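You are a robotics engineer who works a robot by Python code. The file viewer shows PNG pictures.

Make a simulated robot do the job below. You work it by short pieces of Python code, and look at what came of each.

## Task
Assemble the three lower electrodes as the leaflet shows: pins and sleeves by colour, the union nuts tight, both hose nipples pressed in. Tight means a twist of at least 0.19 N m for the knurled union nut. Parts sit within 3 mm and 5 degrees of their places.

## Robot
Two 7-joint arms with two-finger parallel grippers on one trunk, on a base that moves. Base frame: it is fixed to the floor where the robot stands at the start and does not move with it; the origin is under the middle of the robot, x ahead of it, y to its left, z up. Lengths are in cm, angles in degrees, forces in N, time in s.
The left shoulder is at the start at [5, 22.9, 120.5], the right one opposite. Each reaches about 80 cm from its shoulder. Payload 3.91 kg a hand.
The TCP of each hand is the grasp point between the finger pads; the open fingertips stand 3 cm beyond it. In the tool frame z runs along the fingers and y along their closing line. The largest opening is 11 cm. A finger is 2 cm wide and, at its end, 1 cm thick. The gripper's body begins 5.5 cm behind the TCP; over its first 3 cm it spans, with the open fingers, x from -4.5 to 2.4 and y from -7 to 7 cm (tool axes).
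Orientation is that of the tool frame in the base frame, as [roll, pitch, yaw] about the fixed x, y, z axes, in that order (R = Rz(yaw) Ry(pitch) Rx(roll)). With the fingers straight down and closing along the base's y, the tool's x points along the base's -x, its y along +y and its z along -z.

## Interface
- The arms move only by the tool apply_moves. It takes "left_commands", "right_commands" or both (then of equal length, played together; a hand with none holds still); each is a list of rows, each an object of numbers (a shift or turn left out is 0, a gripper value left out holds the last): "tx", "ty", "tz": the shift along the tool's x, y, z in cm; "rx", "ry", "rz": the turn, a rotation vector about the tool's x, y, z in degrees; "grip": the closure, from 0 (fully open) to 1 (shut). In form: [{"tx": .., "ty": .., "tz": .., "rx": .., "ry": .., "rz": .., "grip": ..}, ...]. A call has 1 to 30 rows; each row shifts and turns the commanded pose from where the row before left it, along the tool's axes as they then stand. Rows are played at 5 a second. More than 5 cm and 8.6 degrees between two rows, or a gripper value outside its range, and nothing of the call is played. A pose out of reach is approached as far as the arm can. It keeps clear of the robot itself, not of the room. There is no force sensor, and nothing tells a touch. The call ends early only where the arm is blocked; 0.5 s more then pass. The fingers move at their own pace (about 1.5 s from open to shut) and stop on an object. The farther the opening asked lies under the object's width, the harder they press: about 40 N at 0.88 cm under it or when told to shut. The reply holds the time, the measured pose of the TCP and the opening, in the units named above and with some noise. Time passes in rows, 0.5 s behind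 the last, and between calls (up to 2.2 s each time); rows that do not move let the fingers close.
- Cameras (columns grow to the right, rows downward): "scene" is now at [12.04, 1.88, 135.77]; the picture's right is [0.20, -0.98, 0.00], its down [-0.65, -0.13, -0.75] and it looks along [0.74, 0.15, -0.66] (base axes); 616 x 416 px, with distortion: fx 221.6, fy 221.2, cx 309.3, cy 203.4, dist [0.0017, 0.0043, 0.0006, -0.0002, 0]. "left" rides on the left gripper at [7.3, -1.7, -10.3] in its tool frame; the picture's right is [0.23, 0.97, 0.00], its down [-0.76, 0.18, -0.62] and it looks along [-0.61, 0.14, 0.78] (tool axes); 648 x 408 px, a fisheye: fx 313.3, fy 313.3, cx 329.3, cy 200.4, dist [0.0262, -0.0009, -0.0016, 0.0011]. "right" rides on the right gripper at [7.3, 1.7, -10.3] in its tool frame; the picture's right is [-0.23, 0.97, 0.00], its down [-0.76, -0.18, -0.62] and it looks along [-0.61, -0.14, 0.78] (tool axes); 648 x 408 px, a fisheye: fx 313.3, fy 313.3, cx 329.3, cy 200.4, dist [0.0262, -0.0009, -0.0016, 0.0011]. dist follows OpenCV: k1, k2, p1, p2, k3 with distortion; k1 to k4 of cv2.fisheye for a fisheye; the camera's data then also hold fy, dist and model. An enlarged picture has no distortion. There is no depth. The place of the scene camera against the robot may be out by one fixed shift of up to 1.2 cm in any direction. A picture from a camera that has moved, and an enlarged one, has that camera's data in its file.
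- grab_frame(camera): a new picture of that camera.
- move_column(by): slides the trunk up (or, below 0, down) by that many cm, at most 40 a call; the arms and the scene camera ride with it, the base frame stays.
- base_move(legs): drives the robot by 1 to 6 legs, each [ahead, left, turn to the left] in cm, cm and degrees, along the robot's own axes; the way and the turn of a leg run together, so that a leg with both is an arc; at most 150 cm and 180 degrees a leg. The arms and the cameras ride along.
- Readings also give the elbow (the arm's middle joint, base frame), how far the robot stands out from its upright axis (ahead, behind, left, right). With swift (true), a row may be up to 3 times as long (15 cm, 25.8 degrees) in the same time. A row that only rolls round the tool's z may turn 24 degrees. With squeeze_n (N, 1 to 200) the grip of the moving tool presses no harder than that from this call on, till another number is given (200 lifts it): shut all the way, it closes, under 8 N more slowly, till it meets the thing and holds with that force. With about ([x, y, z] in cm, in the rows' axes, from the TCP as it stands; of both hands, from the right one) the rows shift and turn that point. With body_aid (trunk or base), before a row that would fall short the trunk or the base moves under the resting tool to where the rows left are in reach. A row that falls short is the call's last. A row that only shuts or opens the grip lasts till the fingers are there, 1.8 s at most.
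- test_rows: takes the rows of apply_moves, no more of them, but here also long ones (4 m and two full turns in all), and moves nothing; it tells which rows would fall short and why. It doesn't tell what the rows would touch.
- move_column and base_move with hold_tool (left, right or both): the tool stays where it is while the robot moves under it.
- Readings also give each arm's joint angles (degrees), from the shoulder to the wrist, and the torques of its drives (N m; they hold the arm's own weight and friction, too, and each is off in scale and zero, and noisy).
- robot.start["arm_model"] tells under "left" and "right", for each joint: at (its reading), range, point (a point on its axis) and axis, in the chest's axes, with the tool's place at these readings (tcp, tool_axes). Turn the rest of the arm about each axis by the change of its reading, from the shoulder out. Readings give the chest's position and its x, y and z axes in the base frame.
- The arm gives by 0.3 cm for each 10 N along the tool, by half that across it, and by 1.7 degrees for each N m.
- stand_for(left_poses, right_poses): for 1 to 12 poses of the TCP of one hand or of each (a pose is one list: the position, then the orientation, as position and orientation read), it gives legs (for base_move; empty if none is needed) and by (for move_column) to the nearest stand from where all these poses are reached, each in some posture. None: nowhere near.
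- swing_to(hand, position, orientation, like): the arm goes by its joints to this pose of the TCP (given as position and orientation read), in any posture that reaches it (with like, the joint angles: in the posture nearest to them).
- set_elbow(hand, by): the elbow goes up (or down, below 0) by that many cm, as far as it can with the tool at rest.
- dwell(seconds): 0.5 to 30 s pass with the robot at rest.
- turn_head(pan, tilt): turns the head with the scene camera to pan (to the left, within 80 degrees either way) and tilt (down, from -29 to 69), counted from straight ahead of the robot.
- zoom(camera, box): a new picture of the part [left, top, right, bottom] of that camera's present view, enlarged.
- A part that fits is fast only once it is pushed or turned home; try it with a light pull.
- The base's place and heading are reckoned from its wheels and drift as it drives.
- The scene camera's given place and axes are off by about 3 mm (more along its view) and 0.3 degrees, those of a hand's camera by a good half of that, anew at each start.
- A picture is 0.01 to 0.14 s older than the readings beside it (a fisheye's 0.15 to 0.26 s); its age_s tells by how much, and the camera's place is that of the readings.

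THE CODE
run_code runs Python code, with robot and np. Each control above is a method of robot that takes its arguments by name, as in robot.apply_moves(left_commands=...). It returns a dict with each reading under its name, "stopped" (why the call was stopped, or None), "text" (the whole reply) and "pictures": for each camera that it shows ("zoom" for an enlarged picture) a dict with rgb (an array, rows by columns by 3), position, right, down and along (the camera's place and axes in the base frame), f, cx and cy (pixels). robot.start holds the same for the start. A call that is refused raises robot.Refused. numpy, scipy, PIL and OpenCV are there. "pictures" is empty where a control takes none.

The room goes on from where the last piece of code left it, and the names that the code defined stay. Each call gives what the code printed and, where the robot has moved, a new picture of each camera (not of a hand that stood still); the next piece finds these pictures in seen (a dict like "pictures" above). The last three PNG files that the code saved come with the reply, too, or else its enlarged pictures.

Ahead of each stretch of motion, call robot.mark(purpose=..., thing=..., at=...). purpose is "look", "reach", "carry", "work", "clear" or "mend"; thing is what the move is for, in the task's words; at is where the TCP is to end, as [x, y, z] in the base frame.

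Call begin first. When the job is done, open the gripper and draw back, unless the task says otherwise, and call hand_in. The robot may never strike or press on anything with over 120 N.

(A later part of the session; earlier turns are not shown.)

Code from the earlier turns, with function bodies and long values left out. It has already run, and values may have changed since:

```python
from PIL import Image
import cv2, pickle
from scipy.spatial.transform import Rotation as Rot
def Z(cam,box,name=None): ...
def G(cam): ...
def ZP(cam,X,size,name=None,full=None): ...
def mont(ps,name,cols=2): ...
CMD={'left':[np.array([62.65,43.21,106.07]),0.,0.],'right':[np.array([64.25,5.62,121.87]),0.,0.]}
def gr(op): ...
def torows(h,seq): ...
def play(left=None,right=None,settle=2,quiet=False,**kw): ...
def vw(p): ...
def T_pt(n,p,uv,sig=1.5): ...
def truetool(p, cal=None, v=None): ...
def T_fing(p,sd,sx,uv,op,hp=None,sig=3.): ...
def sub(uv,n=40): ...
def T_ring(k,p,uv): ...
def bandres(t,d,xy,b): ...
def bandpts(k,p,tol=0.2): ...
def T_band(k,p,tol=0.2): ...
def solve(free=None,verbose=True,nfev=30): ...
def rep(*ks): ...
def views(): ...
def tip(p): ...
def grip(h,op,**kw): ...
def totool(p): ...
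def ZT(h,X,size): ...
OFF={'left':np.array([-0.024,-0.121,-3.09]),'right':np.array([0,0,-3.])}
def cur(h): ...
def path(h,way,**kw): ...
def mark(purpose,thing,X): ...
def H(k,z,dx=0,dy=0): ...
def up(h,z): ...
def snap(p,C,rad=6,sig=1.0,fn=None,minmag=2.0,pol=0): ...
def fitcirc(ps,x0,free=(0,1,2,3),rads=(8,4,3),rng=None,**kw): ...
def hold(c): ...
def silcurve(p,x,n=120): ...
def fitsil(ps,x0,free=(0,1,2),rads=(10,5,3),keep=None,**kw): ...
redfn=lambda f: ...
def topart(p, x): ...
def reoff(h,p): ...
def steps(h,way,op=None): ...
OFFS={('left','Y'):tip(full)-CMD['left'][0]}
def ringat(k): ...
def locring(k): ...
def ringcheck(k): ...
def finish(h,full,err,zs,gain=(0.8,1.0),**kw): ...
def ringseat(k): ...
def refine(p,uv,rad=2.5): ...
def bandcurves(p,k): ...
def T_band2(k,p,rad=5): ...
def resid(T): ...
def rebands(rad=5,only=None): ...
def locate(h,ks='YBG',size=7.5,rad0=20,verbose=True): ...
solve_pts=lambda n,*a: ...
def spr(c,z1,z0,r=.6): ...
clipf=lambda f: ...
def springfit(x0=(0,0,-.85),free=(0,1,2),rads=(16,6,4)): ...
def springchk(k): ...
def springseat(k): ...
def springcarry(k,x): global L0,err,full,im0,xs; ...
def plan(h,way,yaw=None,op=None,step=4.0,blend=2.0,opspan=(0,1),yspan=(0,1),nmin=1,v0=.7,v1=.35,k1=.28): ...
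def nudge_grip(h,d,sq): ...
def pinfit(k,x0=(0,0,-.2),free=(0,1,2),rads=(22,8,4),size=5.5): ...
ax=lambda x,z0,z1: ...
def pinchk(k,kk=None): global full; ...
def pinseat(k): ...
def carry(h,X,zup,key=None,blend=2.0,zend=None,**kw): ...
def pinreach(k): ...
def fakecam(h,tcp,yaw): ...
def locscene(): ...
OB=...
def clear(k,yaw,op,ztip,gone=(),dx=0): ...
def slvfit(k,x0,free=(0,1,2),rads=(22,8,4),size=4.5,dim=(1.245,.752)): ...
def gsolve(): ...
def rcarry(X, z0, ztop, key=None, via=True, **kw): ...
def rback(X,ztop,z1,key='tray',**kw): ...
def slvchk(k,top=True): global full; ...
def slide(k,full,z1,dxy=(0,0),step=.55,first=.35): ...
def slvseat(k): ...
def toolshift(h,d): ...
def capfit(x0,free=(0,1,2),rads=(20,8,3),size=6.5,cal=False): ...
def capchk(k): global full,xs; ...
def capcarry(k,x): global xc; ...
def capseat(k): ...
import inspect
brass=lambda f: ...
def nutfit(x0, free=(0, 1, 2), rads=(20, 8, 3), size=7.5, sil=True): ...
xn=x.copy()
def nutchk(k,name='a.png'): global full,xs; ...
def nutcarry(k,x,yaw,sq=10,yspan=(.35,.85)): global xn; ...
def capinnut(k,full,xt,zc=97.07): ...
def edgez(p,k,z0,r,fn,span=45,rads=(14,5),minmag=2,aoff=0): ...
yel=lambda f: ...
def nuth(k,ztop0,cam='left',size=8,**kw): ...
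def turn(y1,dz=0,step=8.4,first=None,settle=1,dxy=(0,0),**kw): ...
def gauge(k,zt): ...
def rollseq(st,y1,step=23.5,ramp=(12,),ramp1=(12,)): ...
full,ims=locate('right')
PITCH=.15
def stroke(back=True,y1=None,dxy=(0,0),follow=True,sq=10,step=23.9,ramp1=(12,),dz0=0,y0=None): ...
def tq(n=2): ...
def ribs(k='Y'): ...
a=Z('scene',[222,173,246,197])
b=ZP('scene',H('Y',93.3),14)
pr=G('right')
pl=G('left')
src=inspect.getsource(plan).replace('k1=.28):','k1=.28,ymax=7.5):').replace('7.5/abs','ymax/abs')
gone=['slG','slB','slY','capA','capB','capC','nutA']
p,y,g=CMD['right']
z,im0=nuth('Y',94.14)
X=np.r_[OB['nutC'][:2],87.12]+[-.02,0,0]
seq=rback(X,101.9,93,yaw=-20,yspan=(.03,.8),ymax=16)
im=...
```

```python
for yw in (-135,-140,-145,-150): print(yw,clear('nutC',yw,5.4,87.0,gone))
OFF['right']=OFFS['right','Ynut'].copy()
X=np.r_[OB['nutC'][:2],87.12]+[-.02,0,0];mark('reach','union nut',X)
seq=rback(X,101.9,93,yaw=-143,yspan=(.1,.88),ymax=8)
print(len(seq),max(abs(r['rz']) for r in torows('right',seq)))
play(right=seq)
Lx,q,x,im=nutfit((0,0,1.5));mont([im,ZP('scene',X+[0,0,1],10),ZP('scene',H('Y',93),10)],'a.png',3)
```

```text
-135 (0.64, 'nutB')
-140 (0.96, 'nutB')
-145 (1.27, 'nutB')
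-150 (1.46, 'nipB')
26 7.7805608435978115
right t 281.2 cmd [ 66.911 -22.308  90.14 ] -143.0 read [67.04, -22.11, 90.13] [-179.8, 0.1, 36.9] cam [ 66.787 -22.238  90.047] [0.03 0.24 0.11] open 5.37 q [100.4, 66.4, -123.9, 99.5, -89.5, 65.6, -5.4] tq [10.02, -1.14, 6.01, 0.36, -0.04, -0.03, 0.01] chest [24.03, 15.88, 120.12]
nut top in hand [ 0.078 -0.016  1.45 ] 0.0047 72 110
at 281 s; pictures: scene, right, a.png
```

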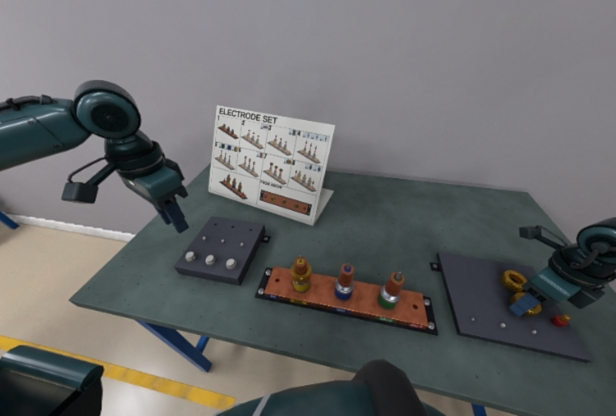

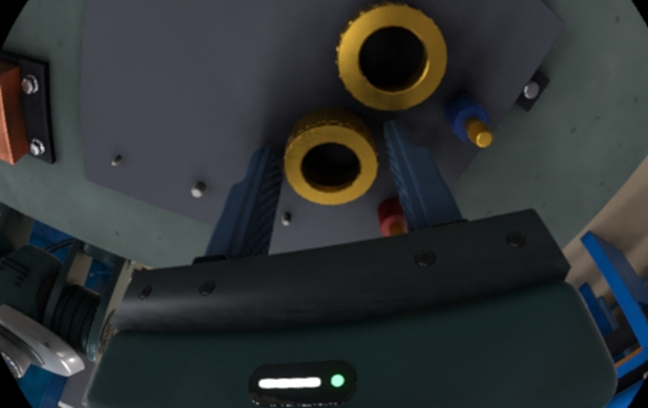

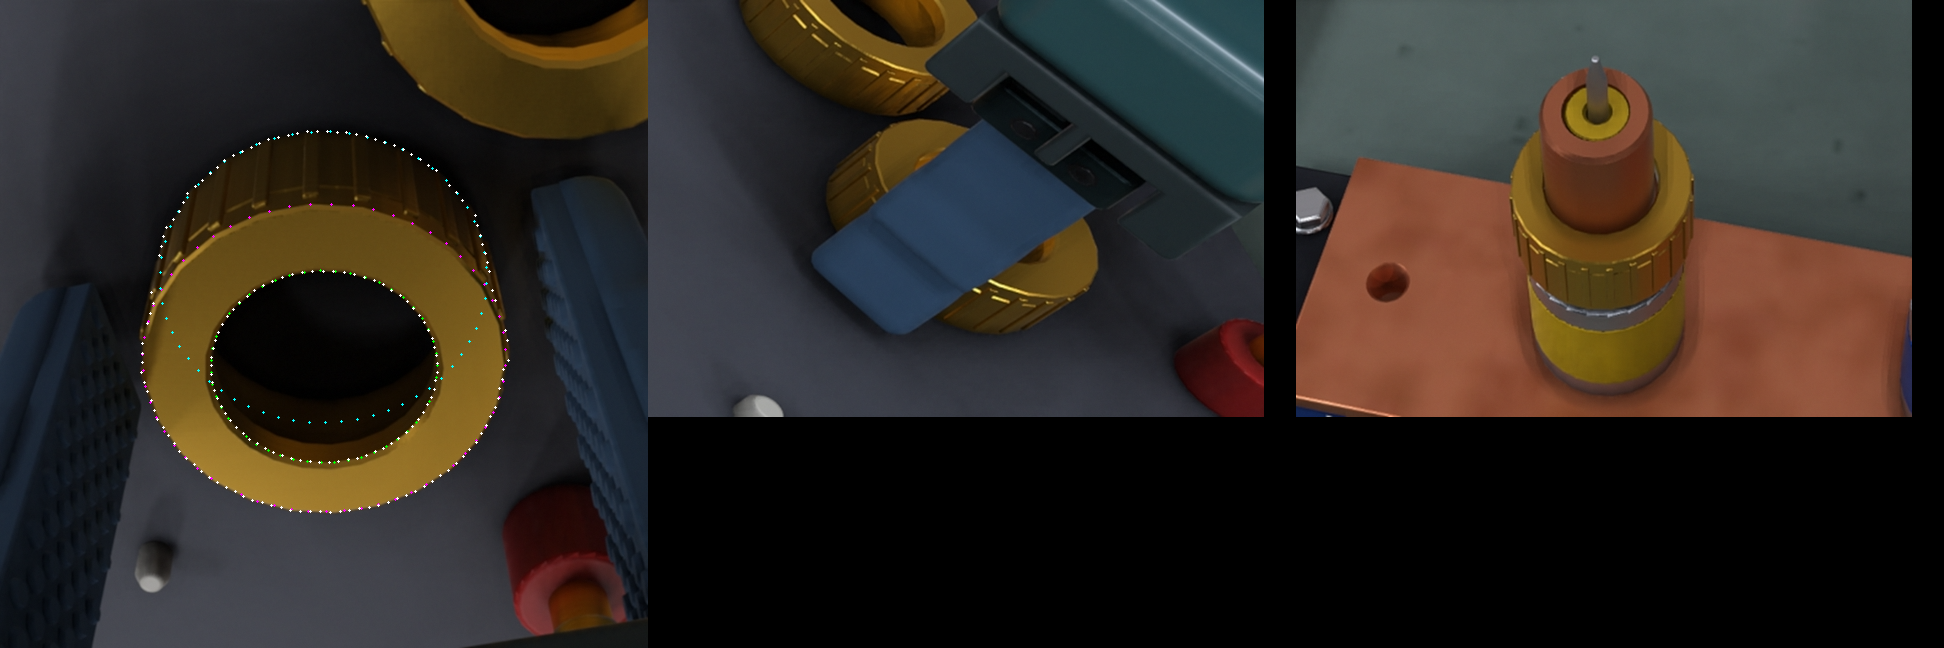

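```python
def nutcarry(k,x,yaw,sq=10,yspan=(.05,.88)):
    global xn
    d=np.array([x[0]*.9,x[1]*.9,0]);d=d if np.linalg.norm(d)>.04 else d*0
    nudge_grip('right',toolshift('right',d),sq)
    Lx,q,xn,im=nutfit((x[0]-d[0],0,x[2]),free=(0,1),rads=(10,3))
    X=H(k,98.0-xn[2])-Rot.from_euler('z',yaw,degrees=True).apply([xn[0],xn[1],0]);mark('carry','union nut',X)
    seq=rcarry(X,93,102.3,k,yaw=yaw,yspan=yspan,blend=2.0,ymax=8.2);print(len(seq),max(abs(r['rz']) for r in torows('right',seq)))
    r=play(right=seq,settle=2)
    return nutchk(k)
OFFS['right','B']=OFFS['right','B']+[0,-.02,0];print(OFFS['right','B'])
Lx,q,xt,Xt=nutcarry('B',x,63)
e,im=capinnut('B',full,xt);mont([im],'b.png',1)
```

```text
[ 0.176  0.019 -3.158]
opening 4.23
nut top in hand [ 0.03  -0.006  1.45 ] 0.0083 71 113
35 7.979893352358204
right t 290.8 cmd [61.294 16.176 99.708] 63.0 read [61.47, 16.24, 99.56] [179.8, -0.1, -117.4] cam [61.381 16.123 99.458] [-0.08  0.17 -0.38] open 4.23 q [99.3, 14.4, -103.4, 105.5, -83.9, 77.1, -153.4] tq [12.12, 0.68, 6.6, -0.3, 0.01, 0.01, -0.01] chest [24.03, 15.79, 120.72]
tip [61.523 16.212 96.538] expected [61.47  16.195 96.55 ] diff [ 0.053  0.017 -0.012] tilt [-0.05  0.11 -0.35] [('Y', 15, 0.005), ('B', 50, 0.003)]
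nut top in hand [0.025 0.002 1.45 ] 0.0074 66 93
nut top [61.536 16.236 97.988] err [0.047 0.017]
cap expected [-0.01   0.035  0.532] seen [-0.011 -0.     0.532  0.784] 0.0019 61 nut-cap (base) [0.015 0.033 0.   ]
at 291 s; pictures: scene, right, a.png, b.png
```

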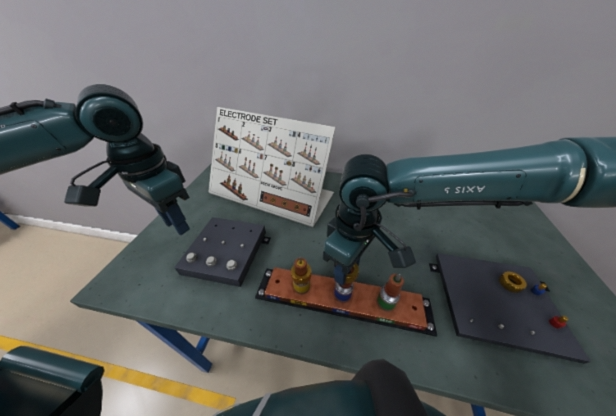

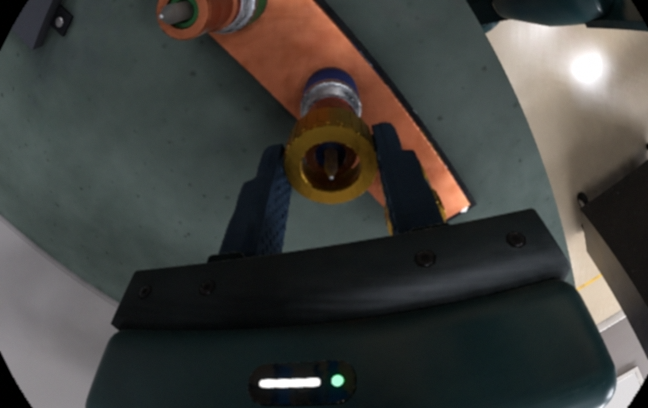

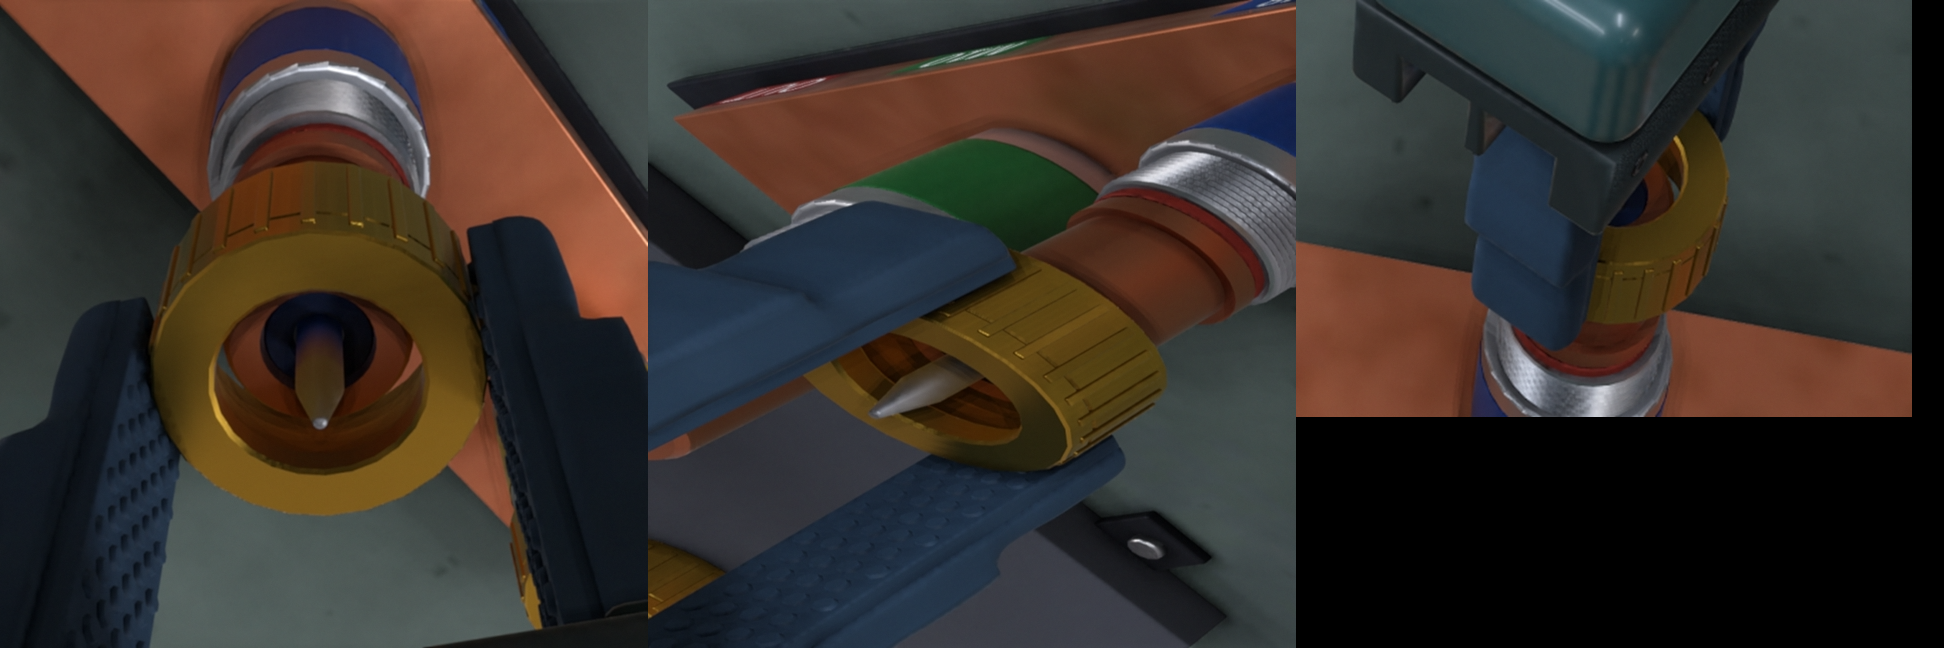

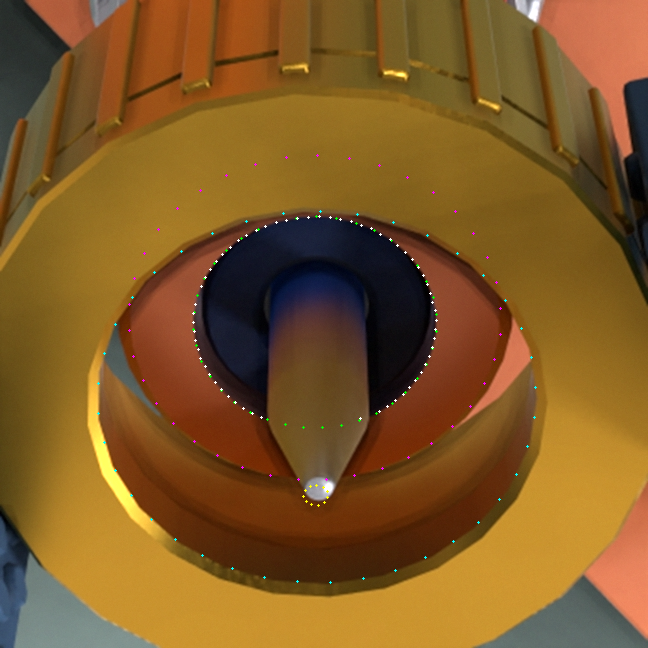

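```python
def nutdown(k,full,d):
    reoff('right',full);c=cur('right');xy=c[:2]-np.array(d)
    zs=[97.85,97.6,97.3,97.0,96.6,96.1,95.6,95.25,95.0,94.85,94.72,94.62]
    r=play(right=steps('right',[np.r_[xy,z-xn[2]] for z in zs]))
    f,ims=locate('right');return f,gauge(k,94.72)
full,zz=nutdown('B',full,(.06,.02))
```

```text
right t 293.7 cmd [61.234 16.156 96.34 ] 63.0 read [61.6, 16.36, 96.28] [179.8, -0.2, -117.4] cam [61.296 16.316 96.127] [-0.14  0.11 -0.32] open 4.23 q [95.9, 13.7, -106.0, 104.8, -87.9, 74.5, -152.8] tq [12.25, 0.68, 6.36, -0.18, -0.14, -0.01, 0.04] chest [24.02, 15.79, 120.73]
tip [61.483 16.212 93.207] expected [61.463 16.192 93.17 ] diff [0.02  0.02  0.037] tilt [-0.17  0.05 -0.31] [('Y', 12, 0.006), ('B', 50, 0.003)]
left nut bottom 92.741 (band off 0.064 ) 56 57
scene nut bottom 92.743 (band off -0.011 ) 30 39
right nut bottom 92.726 (band off 0.003 ) 60 60
at 294 s; pictures: scene, right, a.png
```

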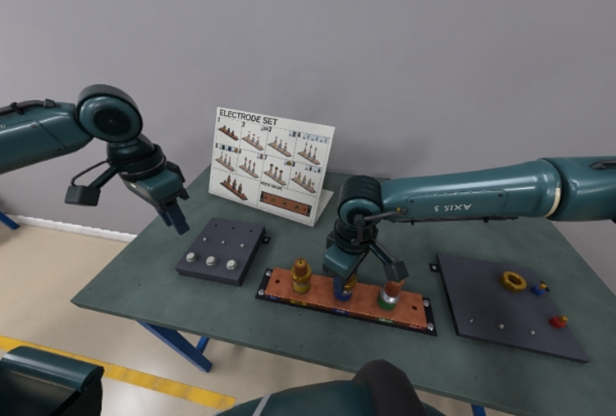

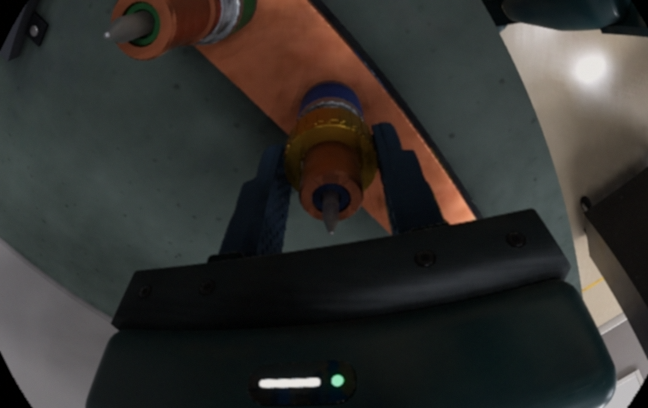

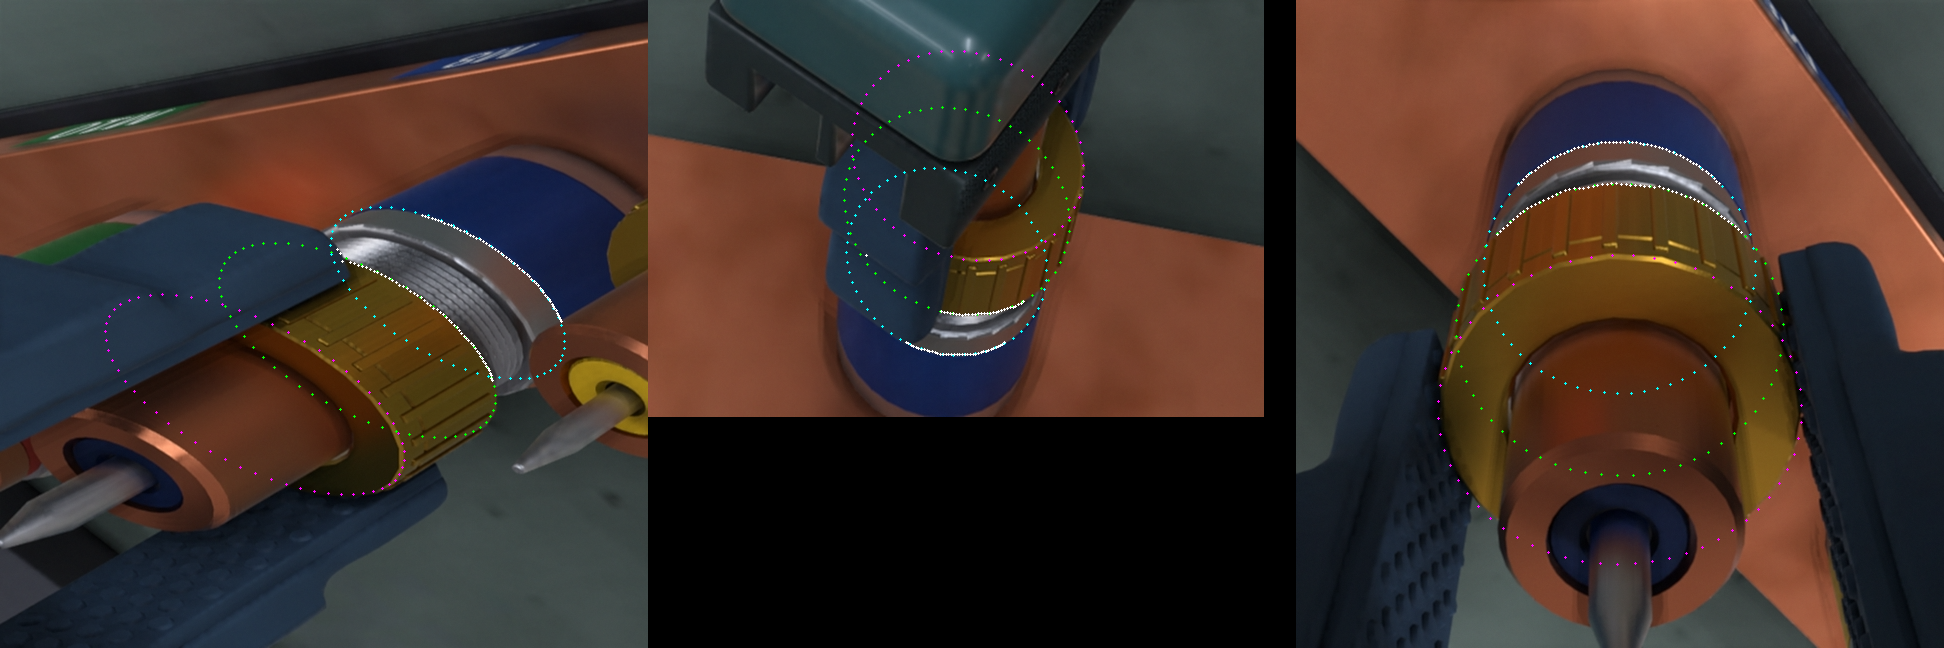

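```python
def firststroke(y1,push=.06):
    p,y,g=CMD['right'];t=rollseq((p,y,g),y1,step=23.9,ramp=(4,8,8,8,10,14,18))
    t=[(pp-[0,0,PITCH*(y-yy)/360+push*min(1,(y-yy)/12)],yy,gg) for pp,yy,gg in t]
    r=play(right=t,settle=0,quiet=True,squeeze_n=10)
    print('t',r['clock'],'z',r['right_position'],'yaw',r['right_orientation'][2],'open',r['right_opening'],'q7',r['right_joint angles'][6],'tq',r['right_joint torques'][3:]);return r
Y0,Y1=63,-247
mark('work','union nut',cur('right')-[0,0,.65])
r=firststroke(Y1)
zz=gauge('B',94.6);z=zz[0]
```

```text
t 297.7 z [61.41, 16.26, 96.17] yaw -67.3 open 4.23 q7 156.7 tq [-0.23, 0.12, 0.05, 0.03]
left nut bottom 92.626 (band off 0.077 ) 60 56
scene nut bottom 92.611 (band off -0.037 ) 36 43
right nut bottom 92.536 (band off 0.248 ) 56 60
at 298 s; pictures: scene, right, a.png
```

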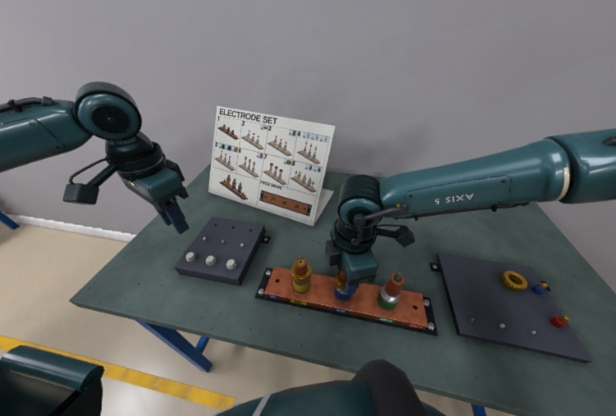

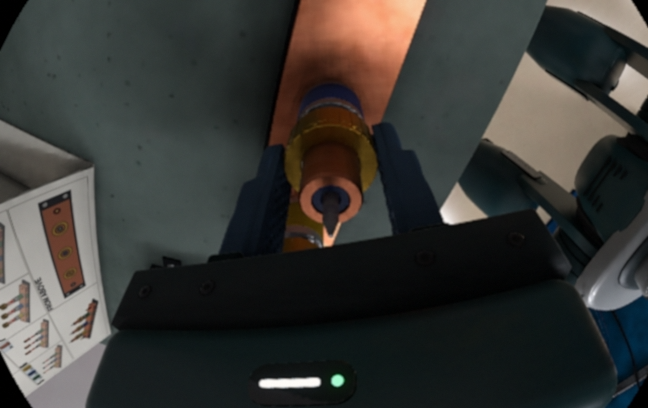

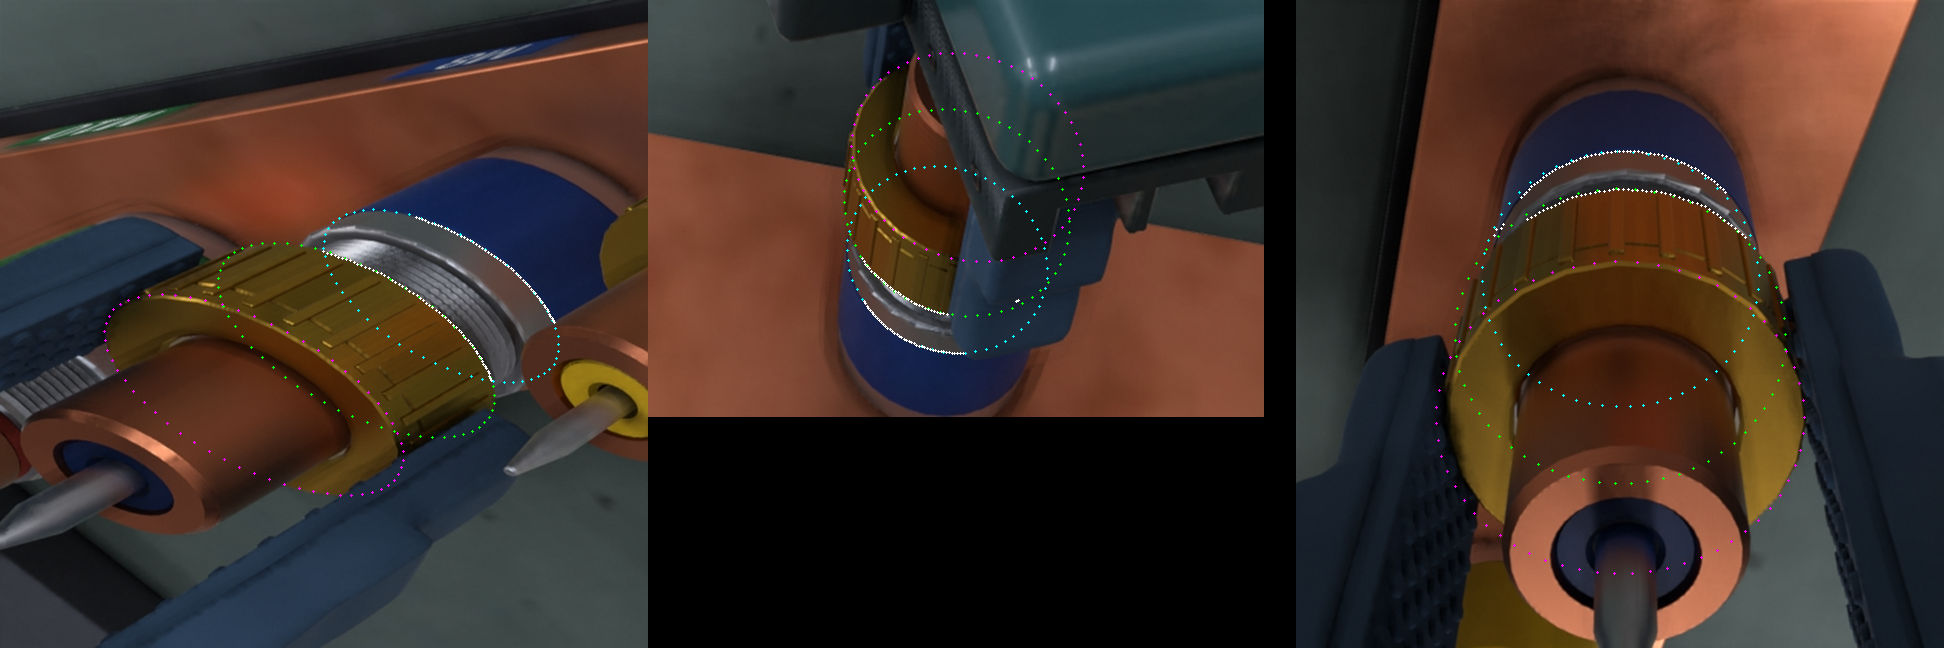

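```python
ims=[]
for i in range(3):
    z0=z;r=stroke();z,im=nuth('B',z0+2-.13);ims.append(im)
    if z0-z<.1 or abs(r['right_joint torques'][6])>.13: break
mont(ims,'a.png',3)
```

```text
t 305.3 z [61.37, 16.48, 95.94] yaw -67.3 cmd -67.0 open 4.15 q7 156.8 tq [-0.78, 0.05, 0.62, 0.05]
left nut bottom 92.498 (band off -0.029 ) 60 56
t 313.1 z [61.49, 16.25, 95.9] yaw -67.3 cmd -67.0 open 4.28 q7 157.0 tq [-0.5, 0.23, 0.08, 0.03]
left nut bottom 92.366 (band off 0.032 ) 60 55
t 320.9 z [61.45, 16.19, 95.68] yaw -67.3 cmd -67.0 open 4.28 q7 156.8 tq [-0.65, 0.17, 0.02, 0.04]
left nut bottom 92.239 (band off -0.047 ) 60 55
at 321 s; pictures: scene, right, a.png
```

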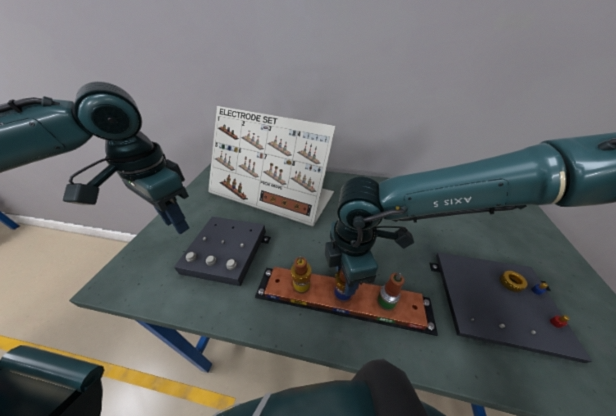

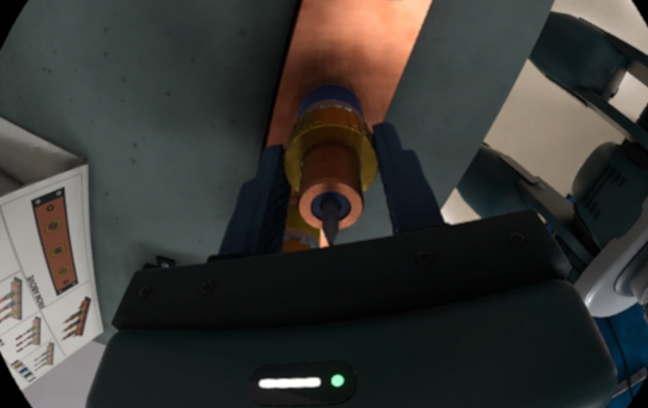

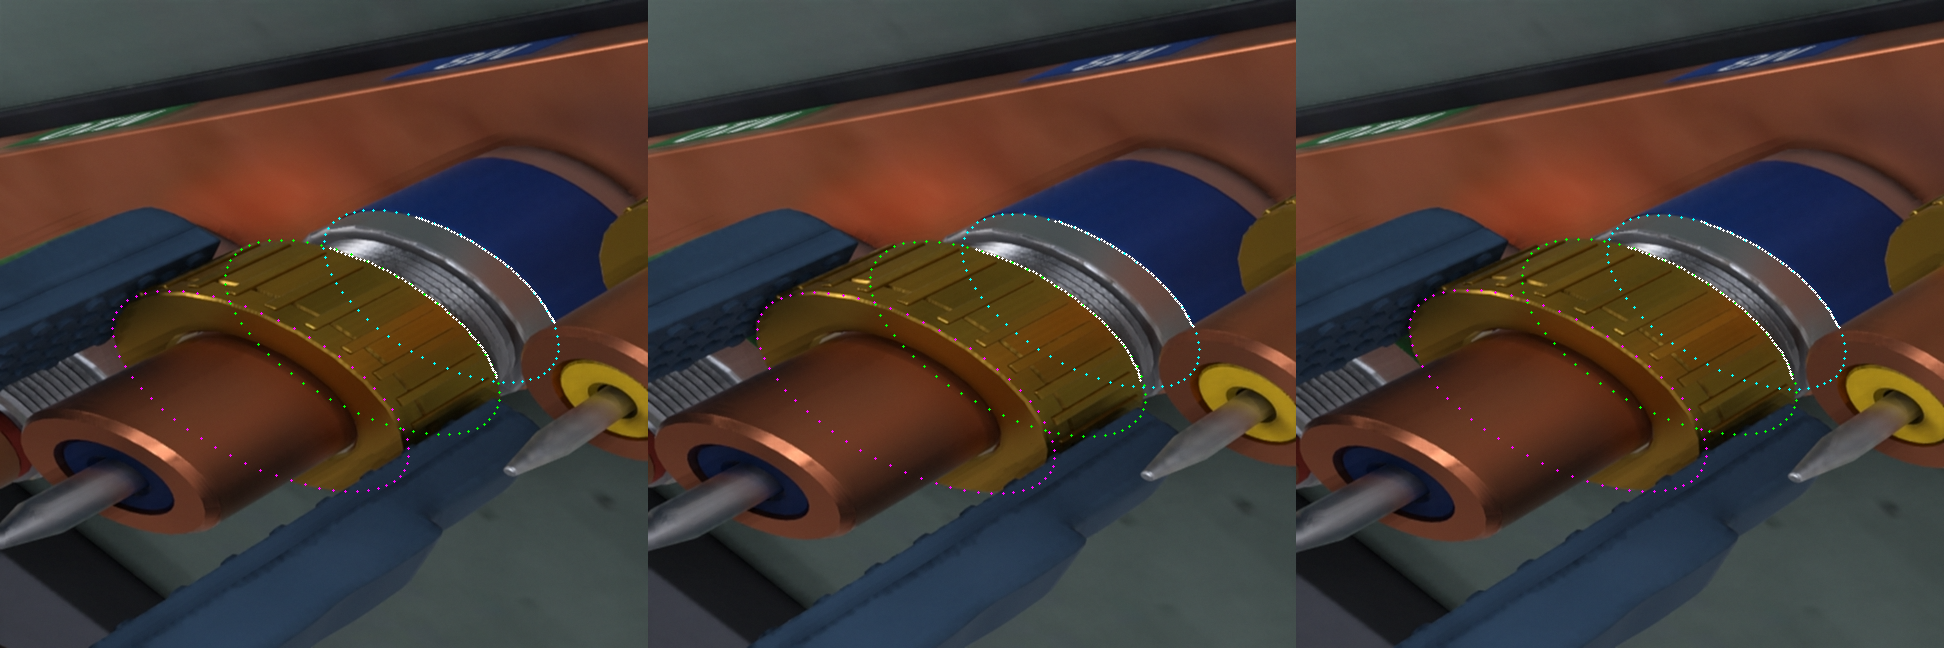

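```python
def laststroke(y0,tot,sq=18):
    p,y,g=CMD['right'];s=[(p,y,gr(5.2))];s+=rollseq(s[-1],y0,step=23.9)
    s.append((p,y0,1.0));n0=len(s)
    t=rollseq(s[-1],y0-tot,step=23.9,ramp1=(16,12,9,7,6,5,4))
    t=[(pp-[0,0,PITCH*min(y0-yy,tot-20)/360],yy,gg) for pp,yy,gg in t]
    print(len(s),len(t))
    if len(s)+len(t)>30: play(right=s,settle=0,quiet=True,squeeze_n=sq);s=[]
    r=play(right=s+t,settle=0,quiet=True,squeeze_n=sq)
    print('t',r['clock'],'z',r['right_position'],'yaw',r['right_orientation'][2],'cmd',(CMD['right'][1]+360)%360-180,'open',r['right_opening'],'q7',r['right_joint angles'][6],'tq',r['right_joint torques'][3:]);return r
r=laststroke(30,246)
z,im=nuth('B',94.14);mont([im,ZT('right',[0,0,1.0],6.5)],'a.png',2)
```

```text
15 16
t 328.9 z [61.49, 16.33, 95.52] yaw -35.5 cmd -36.0 open 4.31 q7 125.0 tq [-1.21, 0.1, 0.3, 0.36]
left nut bottom 92.152 (band off -0.016 ) 52 55
at 329 s; pictures: scene, right, a.png
```

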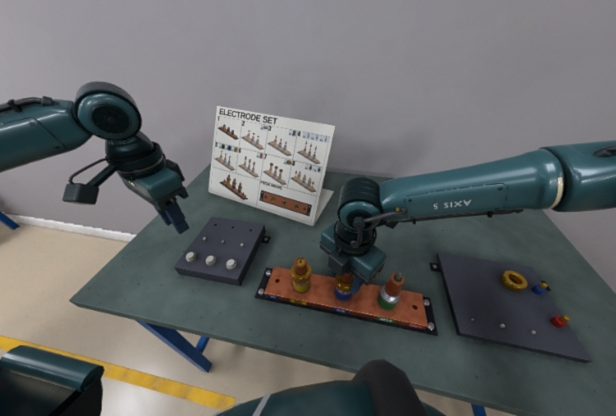

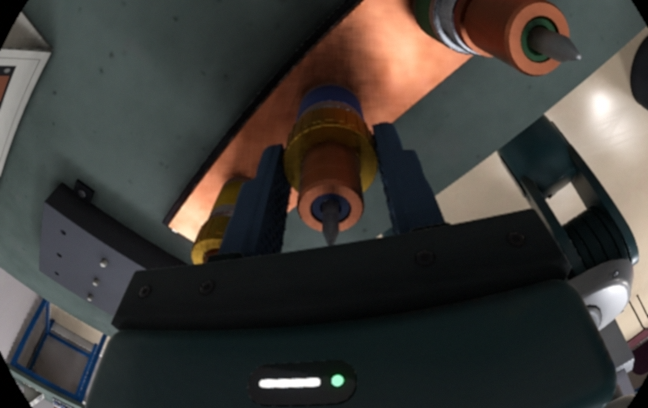

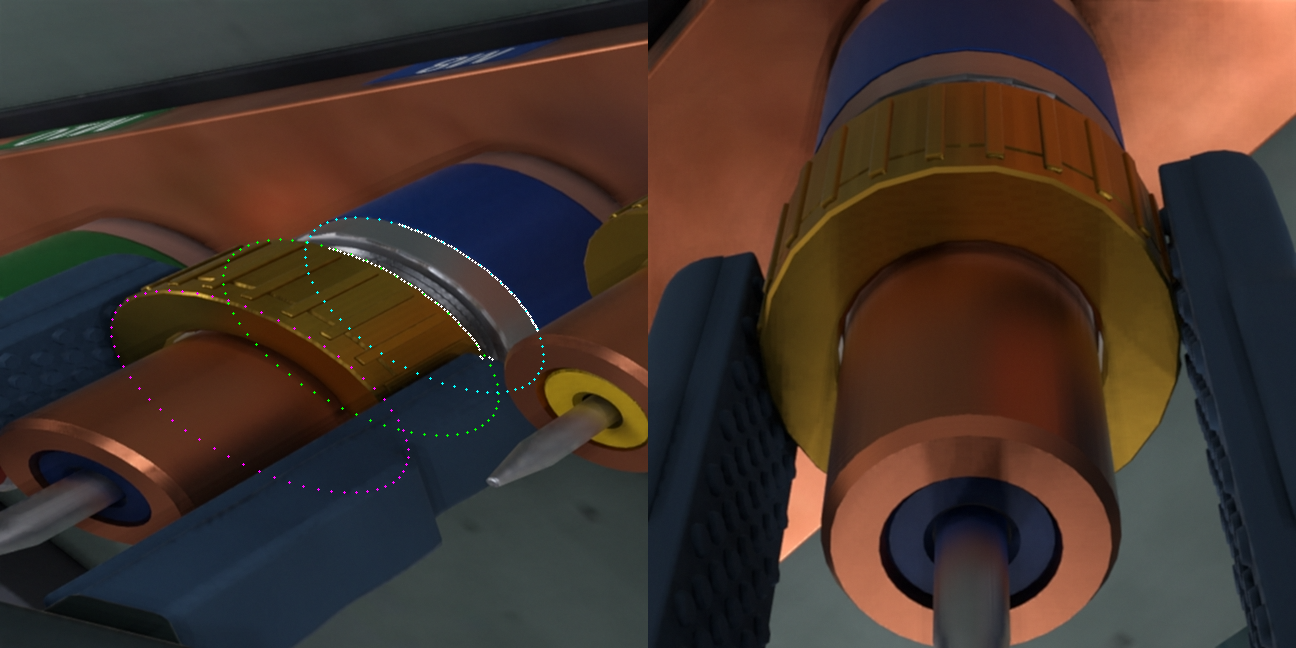

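```python
gone+=['nutC']
for yw in (-60,-70,-80,-90): print(yw,clear('nutB',yw,5.4,87.0,gone))
mark('clear','union nut',up('right',101.7))
p,y,g=CMD['right']
r=play(right=[(p,y,gr(5.4))],settle=0,quiet=True)
z,im0=nuth('B',94.14)
X=np.r_[OB['nutB'][:2],87.1]+[-.03,0,0];mark('reach','union nut',X)
seq=rback(X,101.9,93,yaw=-80,yspan=(.03,.86),ymax=8.1)
print(len(seq),max(abs(r['rz']) for r in torows('right',seq)))
play(right=seq)
Lx,q,x,im=nutfit((0,0,1.5));mont([im,ZP('scene',X+[0,0,1],10),ZP('scene',H('B',93),10)],'a.png',3)
```

```text
-60 (1.82, 'nipB')
-70 (2.31, 'nipB')
-80 (2.68, 'nipB')
-90 (2.9, 'nipB')
left nut bottom 92.152 (band off -0.02 ) 57 56
27 7.844436910743042
right t 335.4 cmd [ 72.457 -22.452  90.12 ] -80.0 read [72.54, -22.35, 90.08] [-179.8, -0.1, 99.5] cam [ 72.288 -22.474  90.06 ] [ 0.01  0.12 -0.42] open 5.37 q [88.4, 59.4, -109.1, 85.2, -88.9, 69.6, -73.9] tq [10.94, 0.17, 6.21, 0.01, -0.01, 0.01, 0.03] chest [24.08, 15.65, 120.68]
nut top in hand [-0.013 -0.009  1.396] 0.0065 72 105
at 335 s; pictures: scene, right, a.png
```

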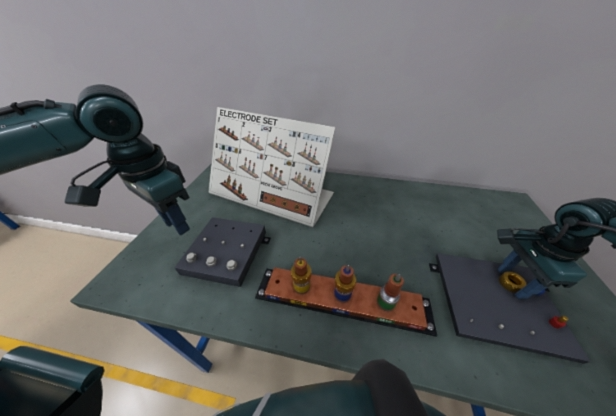

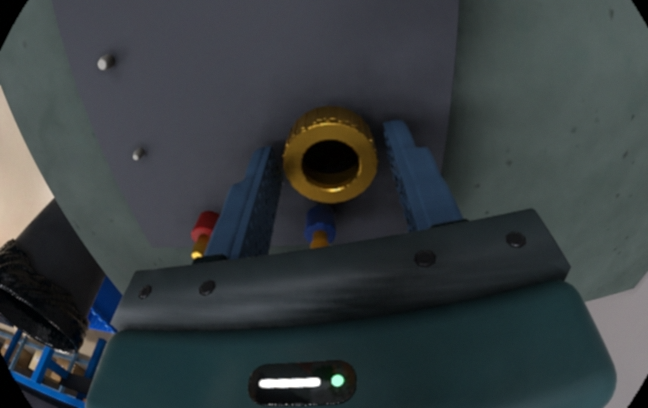

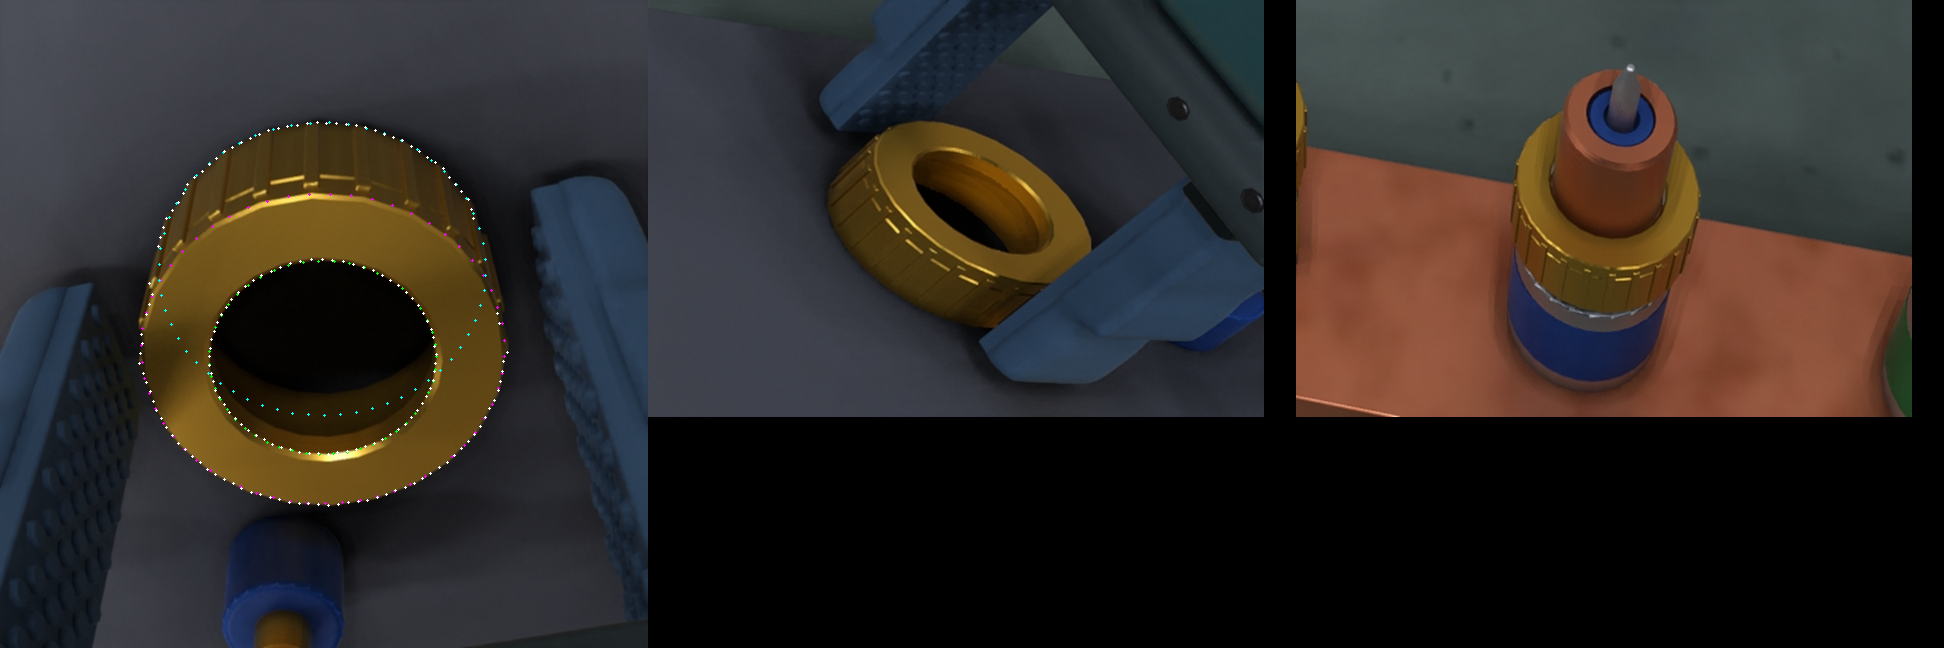

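```python
print(OFFS['right','G'])
OFFS['right','G']=np.array([.15,.06,-3.13])
Lx,q,xt,Xt=nutcarry('G',x,57,yspan=(.07,.87))
e,im=capinnut('G',full,xt);mont([im],'b.png',1)
```

```text
[ 0.117  0.075 -3.219]
opening 4.21
nut top in hand [ 0.006 -0.011  1.396] 0.0059 72 110
26 8.029468568488511
right t 342.7 cmd [61.35   6.674 99.734] 57.0 read [61.5, 6.74, 99.75] [179.9, 0.2, -123.2] cam [61.274  6.562 99.621] [ 0.22  0.1  -0.23] open 4.21 q [97.2, 33.1, -101.3, 116.9, -87.8, 80.5, -153.9] tq [11.7, -0.07, 6.51, 0.1, 0.05, -0.01, 0.0] chest [24.01, 15.82, 120.44]
tip [61.489  6.746 96.691] expected [61.5    6.734 96.604] diff [-0.01   0.012  0.087] tilt [ 0.2   0.02 -0.14] [('Y', 14, 0.009), ('B', 22, 0.006), ('G', 50, 0.002)]
nut top in hand [ 0.01  -0.008  1.396] 0.0094 64 95
nut top [61.502  6.745 98.087] err [-0.01   0.012]
cap expected [ 0.003 -0.025  0.379] seen [-0.006 -0.044  0.379  0.784] 0.0016 58 nut-cap (base) [-0.022  0.033  0.   ]
at 343 s; pictures: scene, right, a.png, b.png
```

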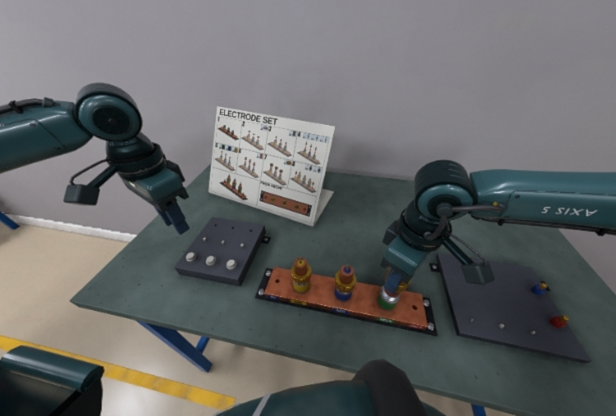

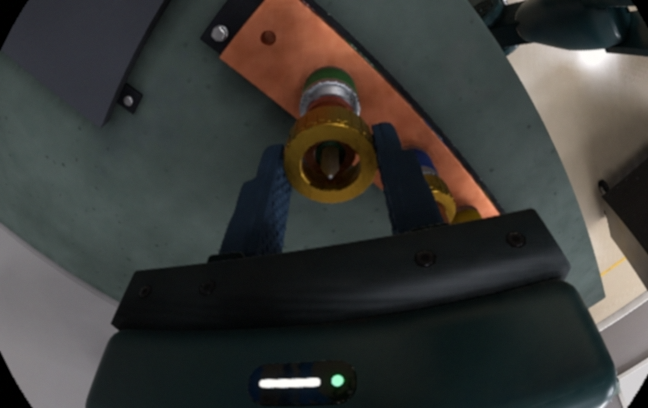

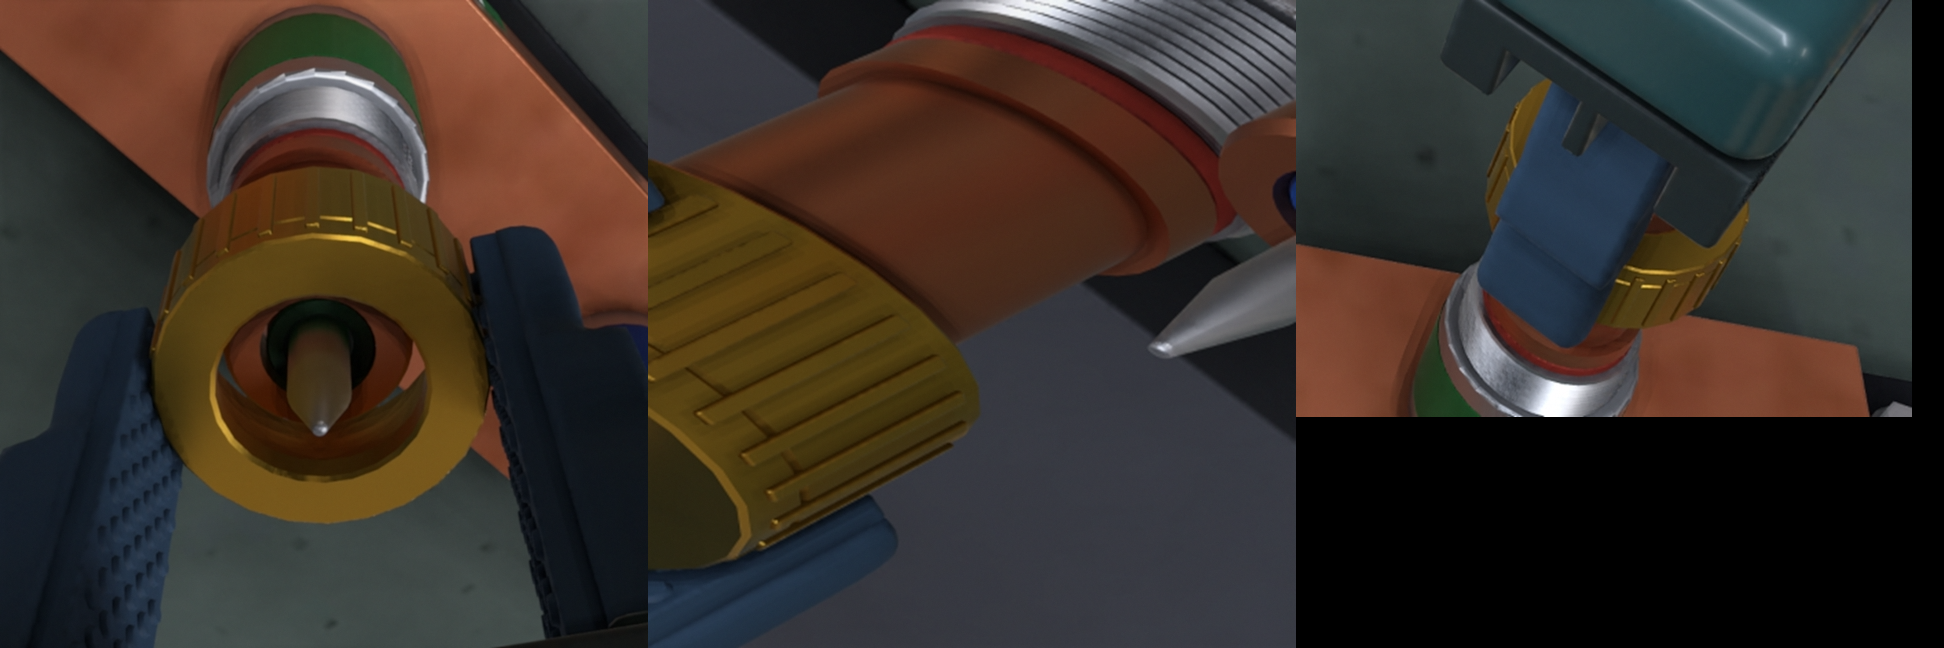

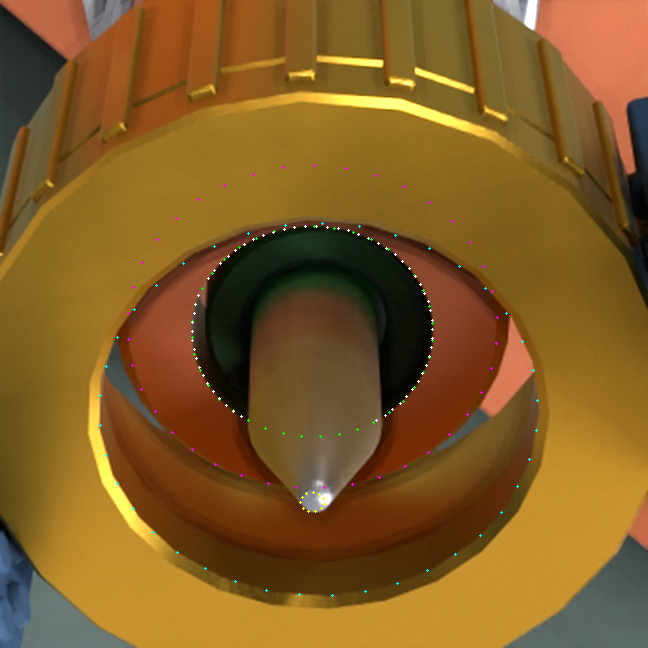

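```python
full,zz=nutdown('G',full,(.005,.015))
```

```text
right t 345.6 cmd [61.345  6.659 96.266] 57.0 read [61.55, 6.71, 96.33] [179.9, 0.1, -123.3] cam [61.432  6.698 96.223] [ 0.19  0.04 -0.2 ] open 4.18 q [94.1, 32.4, -105.0, 116.0, -92.4, 76.8, -153.4] tq [11.66, -0.29, 6.56, 0.49, 0.09, -0.07, -0.02] chest [24.01, 15.88, 120.56]
tip [61.507  6.716 93.274] expected [61.484  6.731 93.224] diff [ 0.022 -0.015  0.05 ] tilt [ 0.19  0.02 -0.2 ] [('B', 19, 0.003), ('G', 50, 0.003)]
left nut bottom 92.736 (band off -0.022 ) 44 43
scene nut bottom 92.756 (band off -0.034 ) 20 60
right nut bottom 92.744 (band off 0.002 ) 60 60
at 346 s; pictures: scene, right, a.png
```

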